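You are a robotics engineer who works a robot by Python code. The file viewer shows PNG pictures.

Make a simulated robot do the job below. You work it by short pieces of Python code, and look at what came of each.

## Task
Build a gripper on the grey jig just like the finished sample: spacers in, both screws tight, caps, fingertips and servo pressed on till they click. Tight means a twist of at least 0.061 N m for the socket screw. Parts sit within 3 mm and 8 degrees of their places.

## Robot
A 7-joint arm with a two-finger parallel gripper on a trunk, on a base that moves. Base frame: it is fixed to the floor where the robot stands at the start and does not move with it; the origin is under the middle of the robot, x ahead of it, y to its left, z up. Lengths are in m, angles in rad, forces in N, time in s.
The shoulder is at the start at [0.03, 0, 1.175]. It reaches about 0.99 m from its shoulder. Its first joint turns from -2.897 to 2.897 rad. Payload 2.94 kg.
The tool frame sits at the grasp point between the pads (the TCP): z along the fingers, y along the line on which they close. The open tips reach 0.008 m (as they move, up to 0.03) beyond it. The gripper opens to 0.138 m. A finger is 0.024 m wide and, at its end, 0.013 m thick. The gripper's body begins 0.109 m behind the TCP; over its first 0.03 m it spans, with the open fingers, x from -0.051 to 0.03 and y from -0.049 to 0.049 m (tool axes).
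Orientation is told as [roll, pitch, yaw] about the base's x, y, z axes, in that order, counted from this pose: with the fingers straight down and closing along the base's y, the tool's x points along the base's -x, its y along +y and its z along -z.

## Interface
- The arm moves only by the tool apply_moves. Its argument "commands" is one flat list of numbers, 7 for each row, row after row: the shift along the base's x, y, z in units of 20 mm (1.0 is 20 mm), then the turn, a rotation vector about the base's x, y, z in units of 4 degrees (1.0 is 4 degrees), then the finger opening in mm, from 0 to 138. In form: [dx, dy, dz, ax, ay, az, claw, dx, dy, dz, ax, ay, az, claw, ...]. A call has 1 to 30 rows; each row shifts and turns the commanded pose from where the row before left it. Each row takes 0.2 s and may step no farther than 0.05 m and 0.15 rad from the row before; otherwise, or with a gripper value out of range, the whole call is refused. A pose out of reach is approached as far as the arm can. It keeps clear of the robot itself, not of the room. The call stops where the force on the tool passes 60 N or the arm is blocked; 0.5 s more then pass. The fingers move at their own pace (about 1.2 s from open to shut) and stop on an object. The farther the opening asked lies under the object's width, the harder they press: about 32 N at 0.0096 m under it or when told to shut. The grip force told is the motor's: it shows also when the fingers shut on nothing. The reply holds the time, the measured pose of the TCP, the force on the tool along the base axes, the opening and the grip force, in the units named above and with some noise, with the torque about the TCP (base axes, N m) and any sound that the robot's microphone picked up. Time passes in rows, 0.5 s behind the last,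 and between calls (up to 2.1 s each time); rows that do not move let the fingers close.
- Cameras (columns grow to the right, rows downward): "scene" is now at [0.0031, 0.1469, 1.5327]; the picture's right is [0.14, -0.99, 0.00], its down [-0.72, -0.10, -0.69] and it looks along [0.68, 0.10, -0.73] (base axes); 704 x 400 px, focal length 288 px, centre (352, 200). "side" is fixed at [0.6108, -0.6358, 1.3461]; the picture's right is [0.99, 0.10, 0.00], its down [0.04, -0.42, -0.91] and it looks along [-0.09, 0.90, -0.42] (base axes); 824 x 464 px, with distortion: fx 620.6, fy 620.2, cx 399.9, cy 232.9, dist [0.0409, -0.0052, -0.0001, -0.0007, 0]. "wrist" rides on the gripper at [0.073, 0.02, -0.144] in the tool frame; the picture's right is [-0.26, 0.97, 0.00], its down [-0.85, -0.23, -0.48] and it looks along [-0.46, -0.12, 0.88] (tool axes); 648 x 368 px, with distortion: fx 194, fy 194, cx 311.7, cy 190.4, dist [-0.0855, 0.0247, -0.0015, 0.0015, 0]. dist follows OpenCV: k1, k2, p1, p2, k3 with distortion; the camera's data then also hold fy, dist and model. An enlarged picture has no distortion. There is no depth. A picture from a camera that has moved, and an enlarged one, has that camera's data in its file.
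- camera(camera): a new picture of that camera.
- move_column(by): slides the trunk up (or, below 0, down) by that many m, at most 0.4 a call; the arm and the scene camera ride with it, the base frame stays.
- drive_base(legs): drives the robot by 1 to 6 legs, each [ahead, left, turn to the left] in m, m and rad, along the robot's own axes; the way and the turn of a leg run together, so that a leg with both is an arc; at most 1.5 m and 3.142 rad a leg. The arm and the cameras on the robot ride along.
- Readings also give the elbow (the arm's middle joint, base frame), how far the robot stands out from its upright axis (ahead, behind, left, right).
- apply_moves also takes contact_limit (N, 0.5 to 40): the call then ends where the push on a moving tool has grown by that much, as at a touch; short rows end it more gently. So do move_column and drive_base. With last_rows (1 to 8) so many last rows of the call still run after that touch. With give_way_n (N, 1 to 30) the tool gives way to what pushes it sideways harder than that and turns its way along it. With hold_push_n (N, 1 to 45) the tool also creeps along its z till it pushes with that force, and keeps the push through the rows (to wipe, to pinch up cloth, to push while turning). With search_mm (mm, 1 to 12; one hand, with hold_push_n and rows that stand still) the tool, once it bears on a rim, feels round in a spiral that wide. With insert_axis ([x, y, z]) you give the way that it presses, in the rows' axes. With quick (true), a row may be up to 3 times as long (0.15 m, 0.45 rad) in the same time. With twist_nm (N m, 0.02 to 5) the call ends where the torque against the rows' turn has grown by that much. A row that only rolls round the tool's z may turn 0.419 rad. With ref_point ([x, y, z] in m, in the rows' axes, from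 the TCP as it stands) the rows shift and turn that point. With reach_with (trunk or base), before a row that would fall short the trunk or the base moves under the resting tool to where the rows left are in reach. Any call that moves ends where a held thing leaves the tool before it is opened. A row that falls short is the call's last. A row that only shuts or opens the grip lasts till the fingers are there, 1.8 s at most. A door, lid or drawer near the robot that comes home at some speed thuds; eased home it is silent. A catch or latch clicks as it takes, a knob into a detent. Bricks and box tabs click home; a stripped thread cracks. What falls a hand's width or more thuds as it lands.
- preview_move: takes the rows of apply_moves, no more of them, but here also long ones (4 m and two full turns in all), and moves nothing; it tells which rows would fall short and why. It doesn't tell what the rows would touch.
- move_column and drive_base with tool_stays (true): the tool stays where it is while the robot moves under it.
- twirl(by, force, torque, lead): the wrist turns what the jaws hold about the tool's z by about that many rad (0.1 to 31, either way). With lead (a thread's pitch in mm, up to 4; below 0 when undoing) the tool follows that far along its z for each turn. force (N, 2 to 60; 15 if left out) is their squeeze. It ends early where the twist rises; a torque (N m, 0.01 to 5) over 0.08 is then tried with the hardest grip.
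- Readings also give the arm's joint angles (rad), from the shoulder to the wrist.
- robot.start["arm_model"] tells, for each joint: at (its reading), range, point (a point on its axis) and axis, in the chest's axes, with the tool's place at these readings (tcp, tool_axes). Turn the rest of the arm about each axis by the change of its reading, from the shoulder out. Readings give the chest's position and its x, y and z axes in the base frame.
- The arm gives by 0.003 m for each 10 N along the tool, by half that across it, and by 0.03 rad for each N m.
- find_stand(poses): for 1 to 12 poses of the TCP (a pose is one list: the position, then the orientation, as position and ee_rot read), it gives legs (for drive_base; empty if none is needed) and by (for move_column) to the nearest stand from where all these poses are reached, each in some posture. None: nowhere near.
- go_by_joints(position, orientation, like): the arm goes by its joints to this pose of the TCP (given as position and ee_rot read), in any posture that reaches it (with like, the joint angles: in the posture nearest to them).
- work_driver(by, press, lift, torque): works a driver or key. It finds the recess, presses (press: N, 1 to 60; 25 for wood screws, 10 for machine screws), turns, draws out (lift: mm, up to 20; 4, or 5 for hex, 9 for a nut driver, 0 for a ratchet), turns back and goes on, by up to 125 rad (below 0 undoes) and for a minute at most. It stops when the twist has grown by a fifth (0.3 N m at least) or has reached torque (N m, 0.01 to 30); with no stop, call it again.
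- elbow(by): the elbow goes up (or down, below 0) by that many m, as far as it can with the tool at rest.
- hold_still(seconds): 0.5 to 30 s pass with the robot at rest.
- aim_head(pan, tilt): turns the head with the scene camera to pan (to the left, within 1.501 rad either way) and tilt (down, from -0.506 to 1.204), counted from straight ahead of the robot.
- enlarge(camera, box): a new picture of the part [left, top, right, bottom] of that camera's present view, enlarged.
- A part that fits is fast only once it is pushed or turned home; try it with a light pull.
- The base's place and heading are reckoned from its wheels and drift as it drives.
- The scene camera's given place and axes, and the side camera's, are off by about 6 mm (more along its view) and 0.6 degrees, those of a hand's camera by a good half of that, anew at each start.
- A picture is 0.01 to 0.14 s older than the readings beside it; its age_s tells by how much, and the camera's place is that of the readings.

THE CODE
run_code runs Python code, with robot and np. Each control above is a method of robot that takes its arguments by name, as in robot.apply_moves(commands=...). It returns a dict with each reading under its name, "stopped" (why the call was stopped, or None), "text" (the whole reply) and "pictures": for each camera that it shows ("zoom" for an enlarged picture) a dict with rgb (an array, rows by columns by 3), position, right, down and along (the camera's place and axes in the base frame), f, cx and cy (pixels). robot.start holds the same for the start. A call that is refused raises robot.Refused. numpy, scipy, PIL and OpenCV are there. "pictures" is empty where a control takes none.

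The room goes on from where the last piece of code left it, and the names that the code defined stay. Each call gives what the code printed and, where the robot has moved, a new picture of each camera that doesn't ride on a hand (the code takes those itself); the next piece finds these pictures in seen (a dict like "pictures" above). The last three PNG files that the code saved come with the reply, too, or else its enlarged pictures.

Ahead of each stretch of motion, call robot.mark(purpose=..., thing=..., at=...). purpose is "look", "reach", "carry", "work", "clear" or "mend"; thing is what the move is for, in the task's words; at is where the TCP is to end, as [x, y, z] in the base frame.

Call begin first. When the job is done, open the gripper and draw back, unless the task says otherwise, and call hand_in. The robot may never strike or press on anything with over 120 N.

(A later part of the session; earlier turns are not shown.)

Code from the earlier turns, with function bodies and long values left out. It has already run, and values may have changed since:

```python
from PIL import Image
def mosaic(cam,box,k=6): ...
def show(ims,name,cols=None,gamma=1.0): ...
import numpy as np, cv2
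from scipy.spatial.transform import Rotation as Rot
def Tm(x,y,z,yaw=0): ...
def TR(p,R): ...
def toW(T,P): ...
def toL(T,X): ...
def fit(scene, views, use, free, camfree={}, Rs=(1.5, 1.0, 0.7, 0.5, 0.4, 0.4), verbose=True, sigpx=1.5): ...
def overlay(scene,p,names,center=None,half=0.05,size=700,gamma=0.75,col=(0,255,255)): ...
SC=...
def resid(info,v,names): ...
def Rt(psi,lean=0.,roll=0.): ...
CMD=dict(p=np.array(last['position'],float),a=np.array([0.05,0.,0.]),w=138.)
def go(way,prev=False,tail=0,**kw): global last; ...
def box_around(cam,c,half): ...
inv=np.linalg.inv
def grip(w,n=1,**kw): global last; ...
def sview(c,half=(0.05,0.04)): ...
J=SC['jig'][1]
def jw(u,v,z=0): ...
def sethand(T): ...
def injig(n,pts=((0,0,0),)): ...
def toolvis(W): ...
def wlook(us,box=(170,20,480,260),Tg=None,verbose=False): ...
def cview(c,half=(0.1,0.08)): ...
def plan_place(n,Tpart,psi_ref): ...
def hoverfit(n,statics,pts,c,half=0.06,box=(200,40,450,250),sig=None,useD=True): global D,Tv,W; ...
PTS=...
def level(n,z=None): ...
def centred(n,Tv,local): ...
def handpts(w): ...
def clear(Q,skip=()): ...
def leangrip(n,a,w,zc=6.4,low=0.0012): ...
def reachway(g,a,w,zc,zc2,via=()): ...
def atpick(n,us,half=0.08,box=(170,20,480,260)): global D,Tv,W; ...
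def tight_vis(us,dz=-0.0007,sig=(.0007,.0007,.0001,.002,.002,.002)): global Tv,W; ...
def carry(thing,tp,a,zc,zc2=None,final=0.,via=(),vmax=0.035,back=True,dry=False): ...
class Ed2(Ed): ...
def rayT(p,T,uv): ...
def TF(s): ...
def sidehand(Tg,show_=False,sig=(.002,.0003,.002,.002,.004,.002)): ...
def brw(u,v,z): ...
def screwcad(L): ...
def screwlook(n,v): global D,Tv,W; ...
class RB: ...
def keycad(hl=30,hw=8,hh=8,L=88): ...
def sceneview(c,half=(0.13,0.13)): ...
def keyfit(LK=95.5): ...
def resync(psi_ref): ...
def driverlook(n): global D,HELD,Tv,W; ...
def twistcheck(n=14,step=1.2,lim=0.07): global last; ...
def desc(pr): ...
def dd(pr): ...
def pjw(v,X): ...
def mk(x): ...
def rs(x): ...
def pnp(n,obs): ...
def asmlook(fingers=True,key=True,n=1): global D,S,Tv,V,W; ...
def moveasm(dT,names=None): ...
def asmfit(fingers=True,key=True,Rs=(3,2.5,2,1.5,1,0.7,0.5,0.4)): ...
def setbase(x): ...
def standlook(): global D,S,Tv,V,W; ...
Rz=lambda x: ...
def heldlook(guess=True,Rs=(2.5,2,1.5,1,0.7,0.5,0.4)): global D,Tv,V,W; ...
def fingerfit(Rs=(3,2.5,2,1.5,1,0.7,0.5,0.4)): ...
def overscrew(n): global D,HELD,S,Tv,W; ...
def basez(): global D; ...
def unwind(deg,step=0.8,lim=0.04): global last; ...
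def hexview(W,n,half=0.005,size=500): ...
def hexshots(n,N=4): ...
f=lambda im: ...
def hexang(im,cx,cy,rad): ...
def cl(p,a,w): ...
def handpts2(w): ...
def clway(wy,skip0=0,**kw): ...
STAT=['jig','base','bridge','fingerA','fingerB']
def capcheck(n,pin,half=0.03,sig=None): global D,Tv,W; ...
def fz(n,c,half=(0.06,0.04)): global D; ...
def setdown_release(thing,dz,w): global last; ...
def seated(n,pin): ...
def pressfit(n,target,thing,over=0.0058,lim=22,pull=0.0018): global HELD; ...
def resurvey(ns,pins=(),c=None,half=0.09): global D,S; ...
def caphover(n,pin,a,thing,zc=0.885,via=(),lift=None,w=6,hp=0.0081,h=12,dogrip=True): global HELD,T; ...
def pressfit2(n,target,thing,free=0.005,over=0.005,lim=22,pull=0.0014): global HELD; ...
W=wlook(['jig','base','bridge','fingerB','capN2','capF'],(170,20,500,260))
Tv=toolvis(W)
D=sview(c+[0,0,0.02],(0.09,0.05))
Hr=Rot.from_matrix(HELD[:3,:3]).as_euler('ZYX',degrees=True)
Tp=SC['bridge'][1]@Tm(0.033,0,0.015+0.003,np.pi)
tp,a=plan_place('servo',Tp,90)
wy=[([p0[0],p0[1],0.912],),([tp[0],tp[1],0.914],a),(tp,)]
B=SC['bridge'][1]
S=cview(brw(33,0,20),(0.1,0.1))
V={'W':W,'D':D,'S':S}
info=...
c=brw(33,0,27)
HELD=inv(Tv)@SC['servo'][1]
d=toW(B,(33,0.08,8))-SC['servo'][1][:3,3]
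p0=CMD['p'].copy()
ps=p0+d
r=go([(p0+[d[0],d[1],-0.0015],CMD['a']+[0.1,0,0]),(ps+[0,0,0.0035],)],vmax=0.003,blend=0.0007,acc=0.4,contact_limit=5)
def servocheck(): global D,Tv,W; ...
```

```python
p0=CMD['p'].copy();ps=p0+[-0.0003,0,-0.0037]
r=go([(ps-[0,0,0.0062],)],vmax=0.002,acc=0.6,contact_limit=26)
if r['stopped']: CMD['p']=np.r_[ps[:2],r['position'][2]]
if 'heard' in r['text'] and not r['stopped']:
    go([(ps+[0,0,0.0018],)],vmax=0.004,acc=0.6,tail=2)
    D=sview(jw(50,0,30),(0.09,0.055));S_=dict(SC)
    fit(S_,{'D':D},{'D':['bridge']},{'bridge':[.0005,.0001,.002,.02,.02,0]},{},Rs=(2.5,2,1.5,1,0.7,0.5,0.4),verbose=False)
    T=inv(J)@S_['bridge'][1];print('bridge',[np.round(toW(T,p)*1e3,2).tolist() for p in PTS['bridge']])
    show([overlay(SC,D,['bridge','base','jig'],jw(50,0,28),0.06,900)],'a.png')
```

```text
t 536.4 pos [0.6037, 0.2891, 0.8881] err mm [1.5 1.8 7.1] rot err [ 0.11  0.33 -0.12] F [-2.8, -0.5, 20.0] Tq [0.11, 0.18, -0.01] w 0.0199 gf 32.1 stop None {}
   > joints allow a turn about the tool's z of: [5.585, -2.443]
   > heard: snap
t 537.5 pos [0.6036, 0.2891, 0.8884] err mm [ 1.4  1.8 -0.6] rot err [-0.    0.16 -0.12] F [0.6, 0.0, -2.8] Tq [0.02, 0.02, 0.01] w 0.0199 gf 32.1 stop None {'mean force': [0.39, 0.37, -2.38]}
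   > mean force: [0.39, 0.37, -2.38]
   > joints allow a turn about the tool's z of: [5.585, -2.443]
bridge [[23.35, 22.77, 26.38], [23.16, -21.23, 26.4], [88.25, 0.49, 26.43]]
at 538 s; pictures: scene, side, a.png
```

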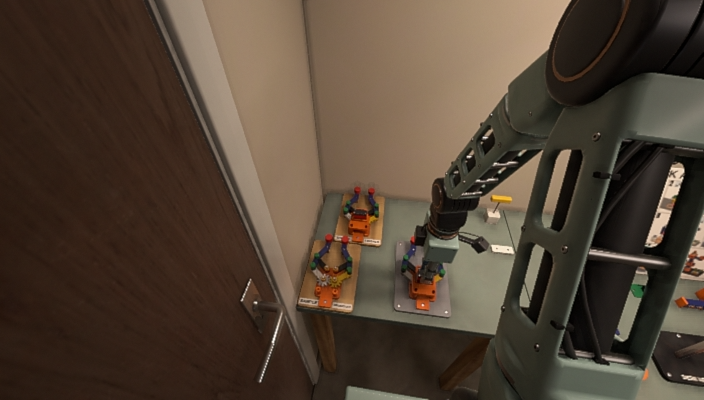

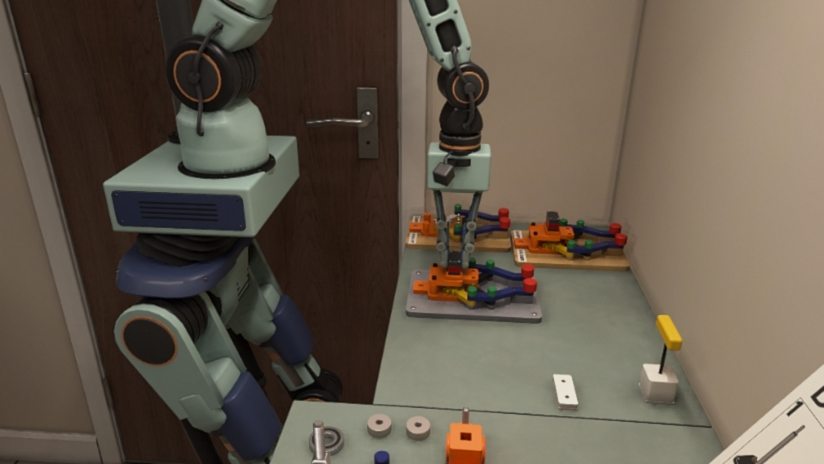

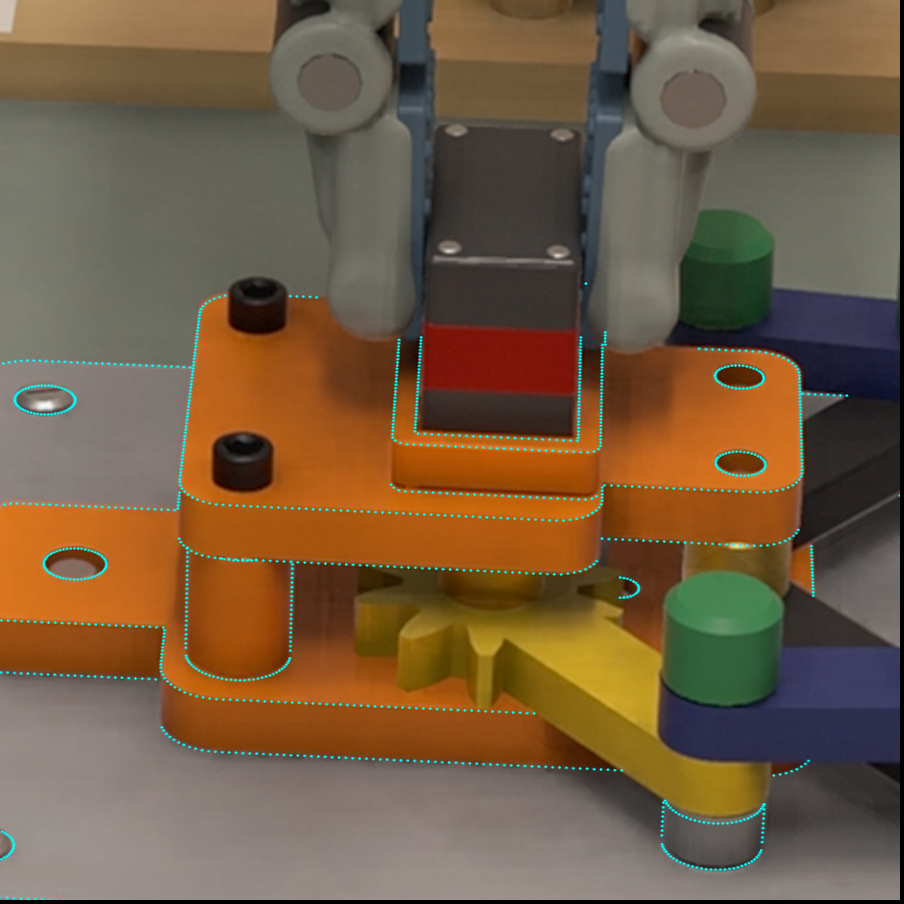

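```python
setdown_release('servo',0.0012,32)
p0=CMD['p'].copy();pe=np.array([0.585,0.17,1.02])
robot.mark(purpose='clear',thing='finished gripper',at=pe.tolist())
go([(p0+[0,0,0.06],),(pe,None,50)],tail=2,vmax=0.035,blend=0.025)
SC['servo']=(SC['servo'][0],SC['bridge'][1]@Tm(0.033,0,0.008,np.pi));sethand(TR(CMD['p'],Rt(*CMD['a'])))
resurvey(['base','bridge','fingerA','fingerB','capN1','capL','capF','capN2','redL','redR','scr1','scr2','servo'],c=jw(92,0,25),half=0.115)
c=np.array([0.73,0.40,0.83])
m=mosaic('side',box_around('side',c,(0.23,0.085)));im=Image.fromarray(m['rgb']);print(im.size);im.thumbnail((1900,1400));im.save('a.png')
m=mosaic('scene',box_around('scene',np.array([0.72,0.33,0.82]),(0.34,0.25)));im=Image.fromarray(m['rgb']);print(im.size);im.thumbnail((1700,1300));im.save('c.png')
```

```text
t 538.2 pos [0.6039, 0.2891, 0.8885] err mm [1.7 1.8 0.7] rot err [-0.    0.22 -0.24] F [-0.3, -0.7, 0.0] Tq [-0.02, -0.04, -0.01] w 0.0318 gf 0.0 stop None {}
   > joints allow a turn about the tool's z of: [5.585, -2.443]
t 540.3 pos [0.5847, 0.1703, 1.0202] err mm [-0.3  0.3  0.2] rot err [0.11 0.16 0.05] F [0.0, 0.6, 0.4] Tq [-0.02, 0.0, 0.0] w 0.0501 gf 0.1 stop None {'mean force': [-0.27, -0.34, 0.39]}
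   > mean force: [-0.27, -0.34, 0.39]
   > joints allow a turn about the tool's z of: [5.061, -1.222]
base in jig: [[0.3, 0.02, -0.12], [73.3, 0.17, -0.1]] yaw/pitch/roll [ 0.12 -0.01 -0.09]
bridge in jig: [[23.36, 22.55, 26.31], [23.17, -21.45, 26.25], [88.26, 0.28, 26.31]] yaw/pitch/roll [-0.24 -0.03  0.08]
fingerA in jig: [[85.96, 51.59, 16.07], [117.92, 47.69, 16.06], [156.02, 24.01, 16.14]] yaw/pitch/roll [-0.72  0.05 -0.27]
fingerB in jig: [[85.06, -50.23, 16.12], [117.09, -46.99, 16.1], [155.68, -24.1, 16.17]] yaw/pitch/roll [-0.47  0.07  0.29]
capN1 in jig: [[86.04, 50.88, 24.6]] yaw/pitch/roll [-0.4  -0.12  0.04]
capL in jig: [[117.93, 47.52, 24.57]] yaw/pitch/roll [-0.4  -0.11  0.09]
capF in jig: [[117.48, -47.1, 24.42]] yaw/pitch/roll [-0.4  -0.3   0.12]
capN2 in jig: [[85.6, -50.38, 24.51]] yaw/pitch/roll [-0.4  -0.12  0.56]
redL in jig: [[179.82, 23.72, 24.41]] yaw/pitch/roll [-0.4  -0.6   0.13]
redR in jig: [[179.43, -24.31, 24.24]] yaw/pitch/roll [-0.4   0.3   0.36]
scr1 in jig: [[23.19, 22.01, 39.14]] yaw/pitch/roll [-0.42  0.02 -0.03]
scr2 in jig: [[23.19, -21.98, 39.11]] yaw/pitch/roll [-0.4   0.02 -0.02]
servo in jig: [[56.15, 0.45, 34.57]] yaw/pitch/roll [179.65   0.01   0.13]
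(1490, 550)
(1374, 1010)
at 540 s; pictures: scene, side, b.png, a.png, c.png
```

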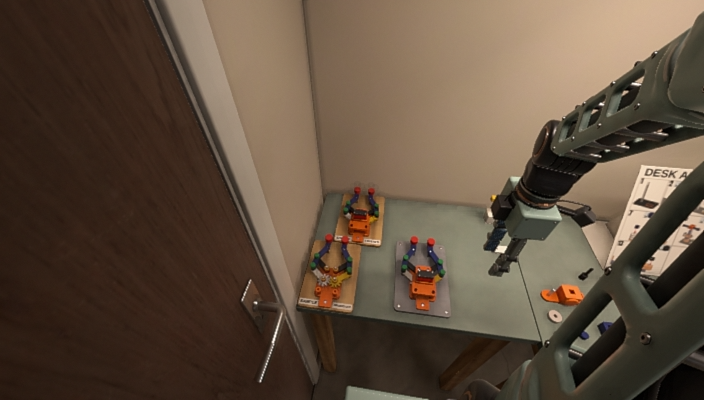

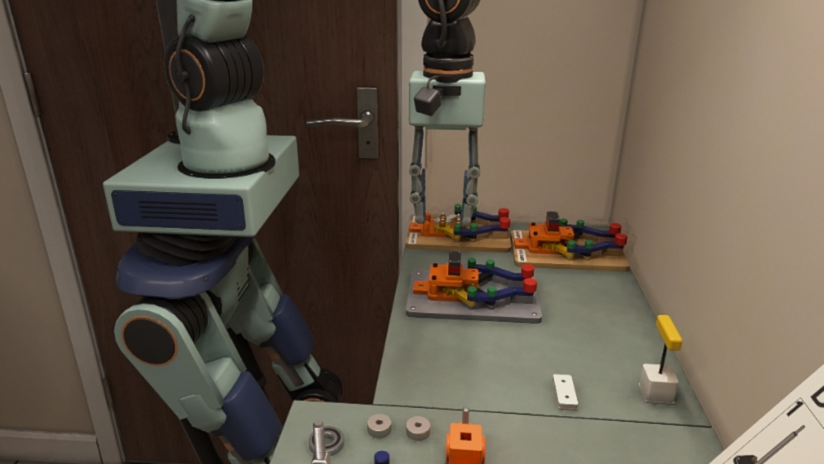

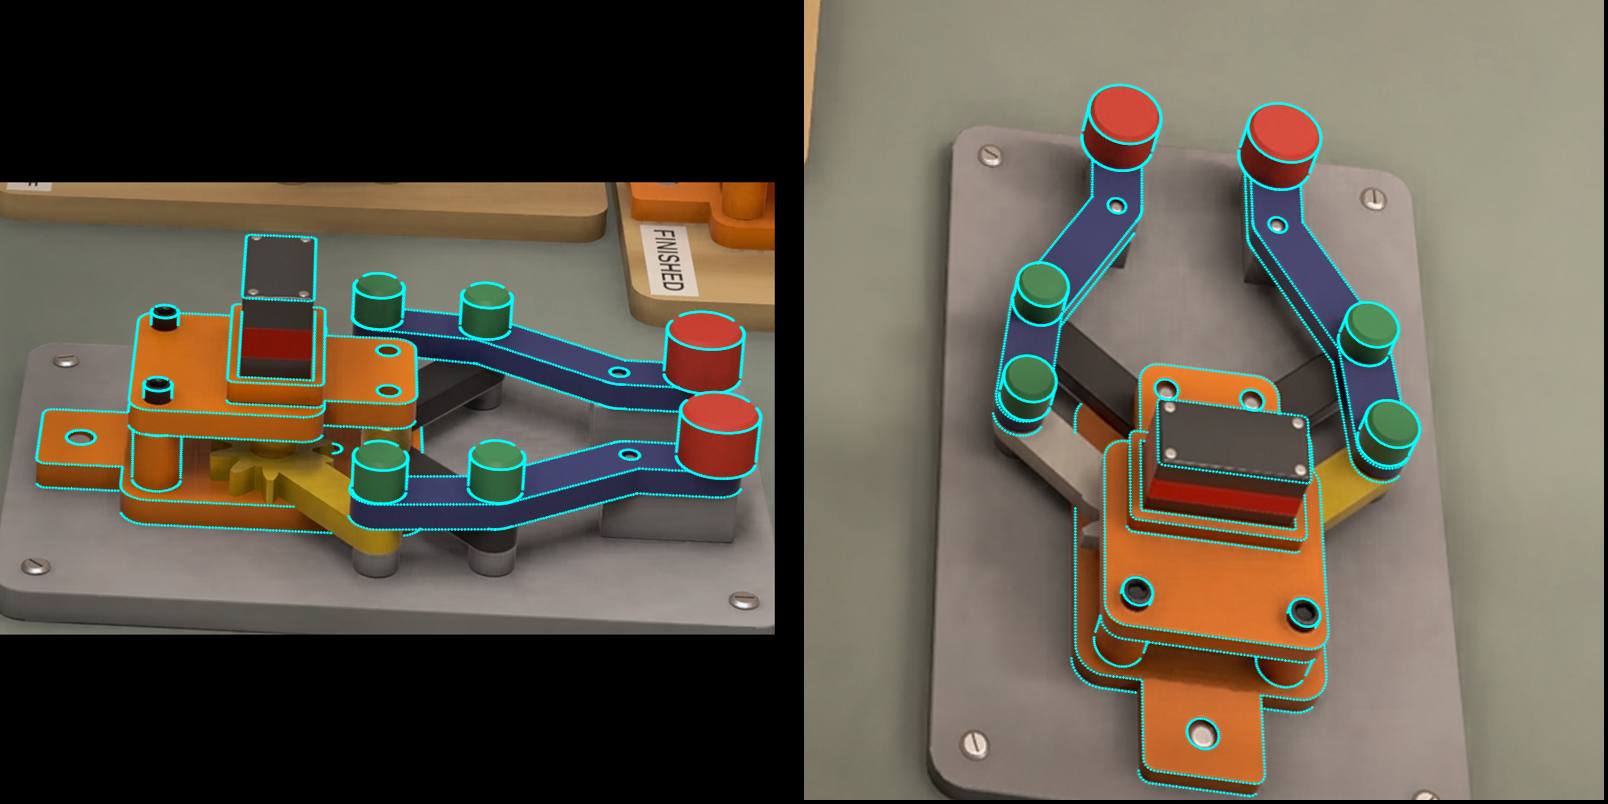

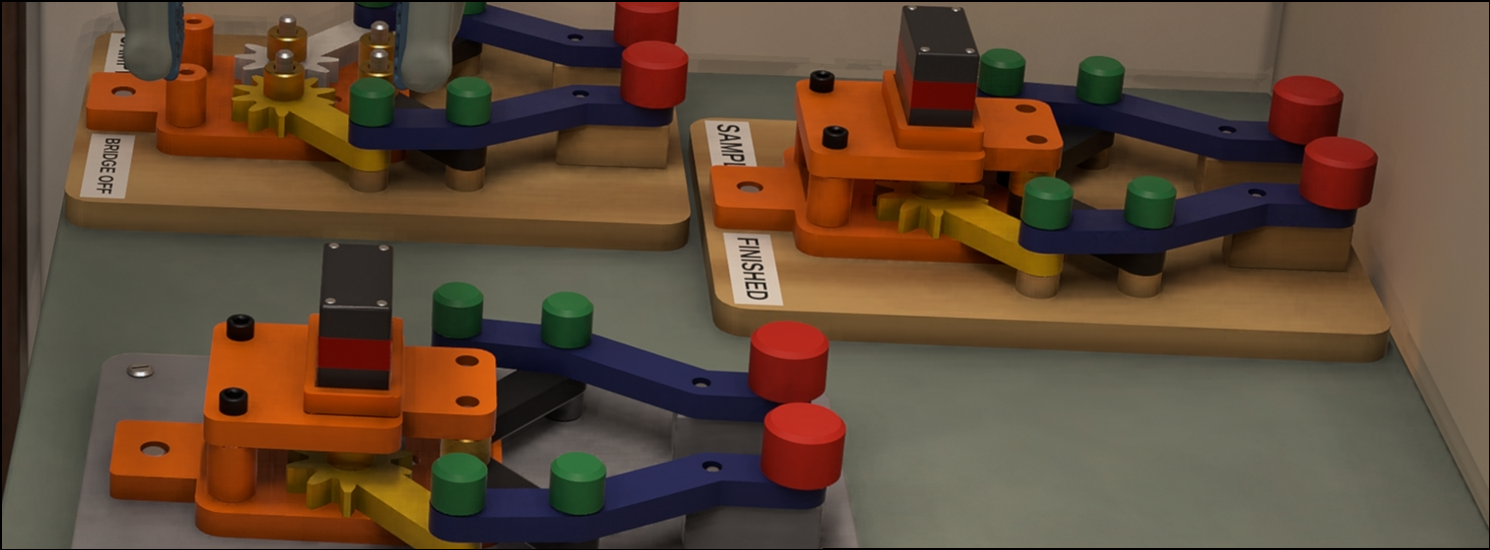

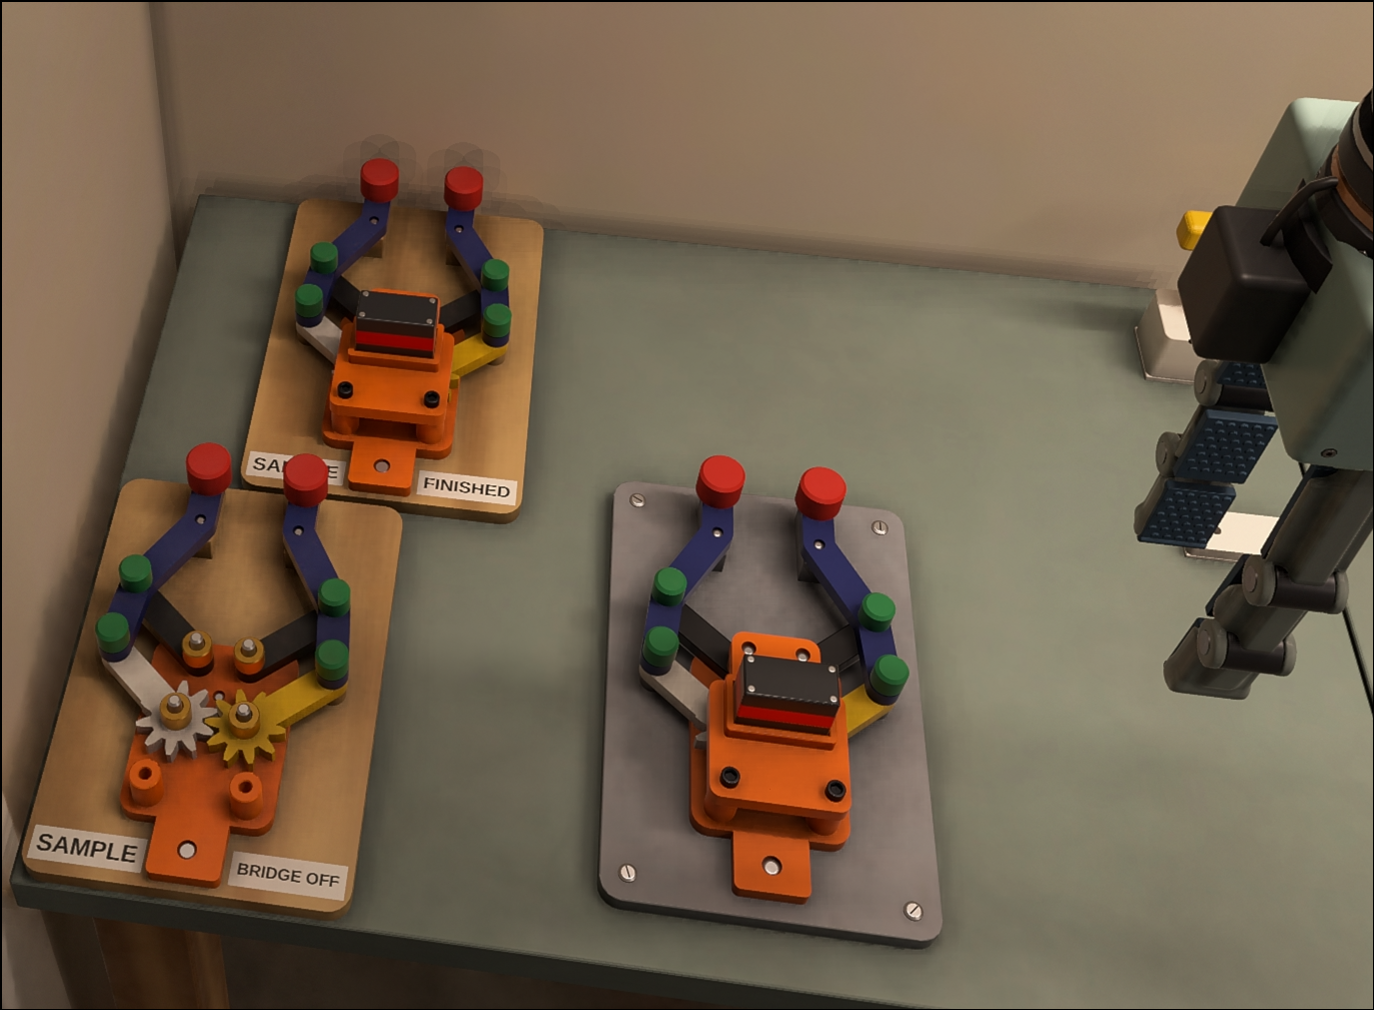

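```python
ims={'scr1':[],'scr2':[]}
for i in range(4):
    Wn=wlook(['jig','base','bridge'],(230,150,420,300))
    for n in ims: ims[n].append(hexview(Wn,n))
S=cview(jw(23,0,39),(0.04,0.04))
f=lambda im:(np.clip(im/110,0,1)**0.7*255).astype(np.uint8)
Ss=[cview(jw(23,0,39),(0.04,0.04)) for i in range(6)]
hs=[np.mean([hexview(s,n) for s in Ss],0) for n in ims]
show([f(np.mean(ims[n],0))[::1] for n in ims]+[f(h) for h in hs],'a.png')
show([overlay(SC,Wn,['scr1','scr2','bridge'],jw(40,0,35),0.07,700)],'b.png')
```

```text
at 540 s; pictures: b.png
```

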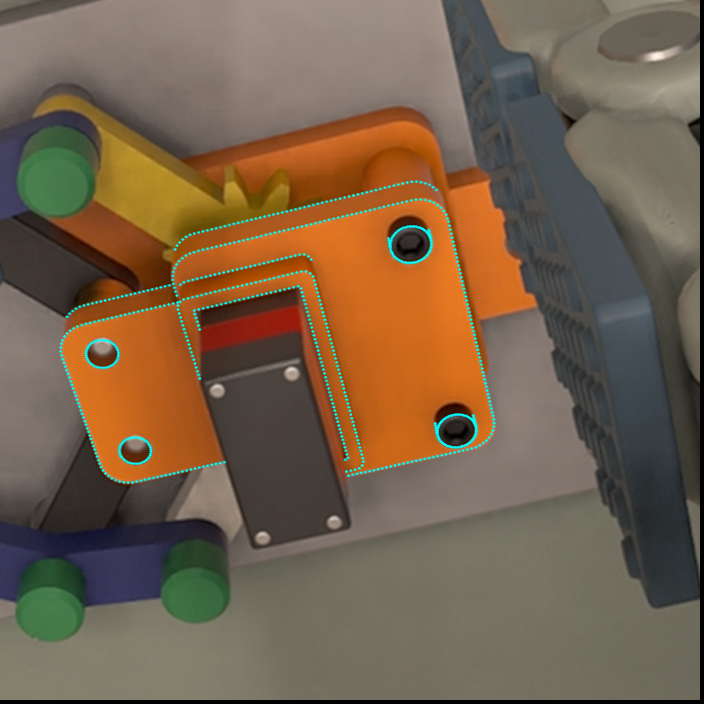

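```python
A=[np.mean(ims[n],0) for n in ims]
show([f(x) for x in A]+[f(h) for h in hs],'hex.png')
for x in A: print([(float(a_),float(b_)) for a_,b_ in hexang(x,250,225,120)])
```

```text
[(15.3, 0.16), (17.3, 0.14), (17.8, 0.34), (1.3, 0.02), (18.0, 0.0), (29.0, 0.03)]
[(15.0, 0.13), (20.6, 0.29), (17.6, 0.31), (11.5, 0.05), (23.8, 0.0), (31.5, 0.0)]
at 540 s; pictures: none, as the robot has not moved
```

Request:
hand_in()

```text
Handed in.
```

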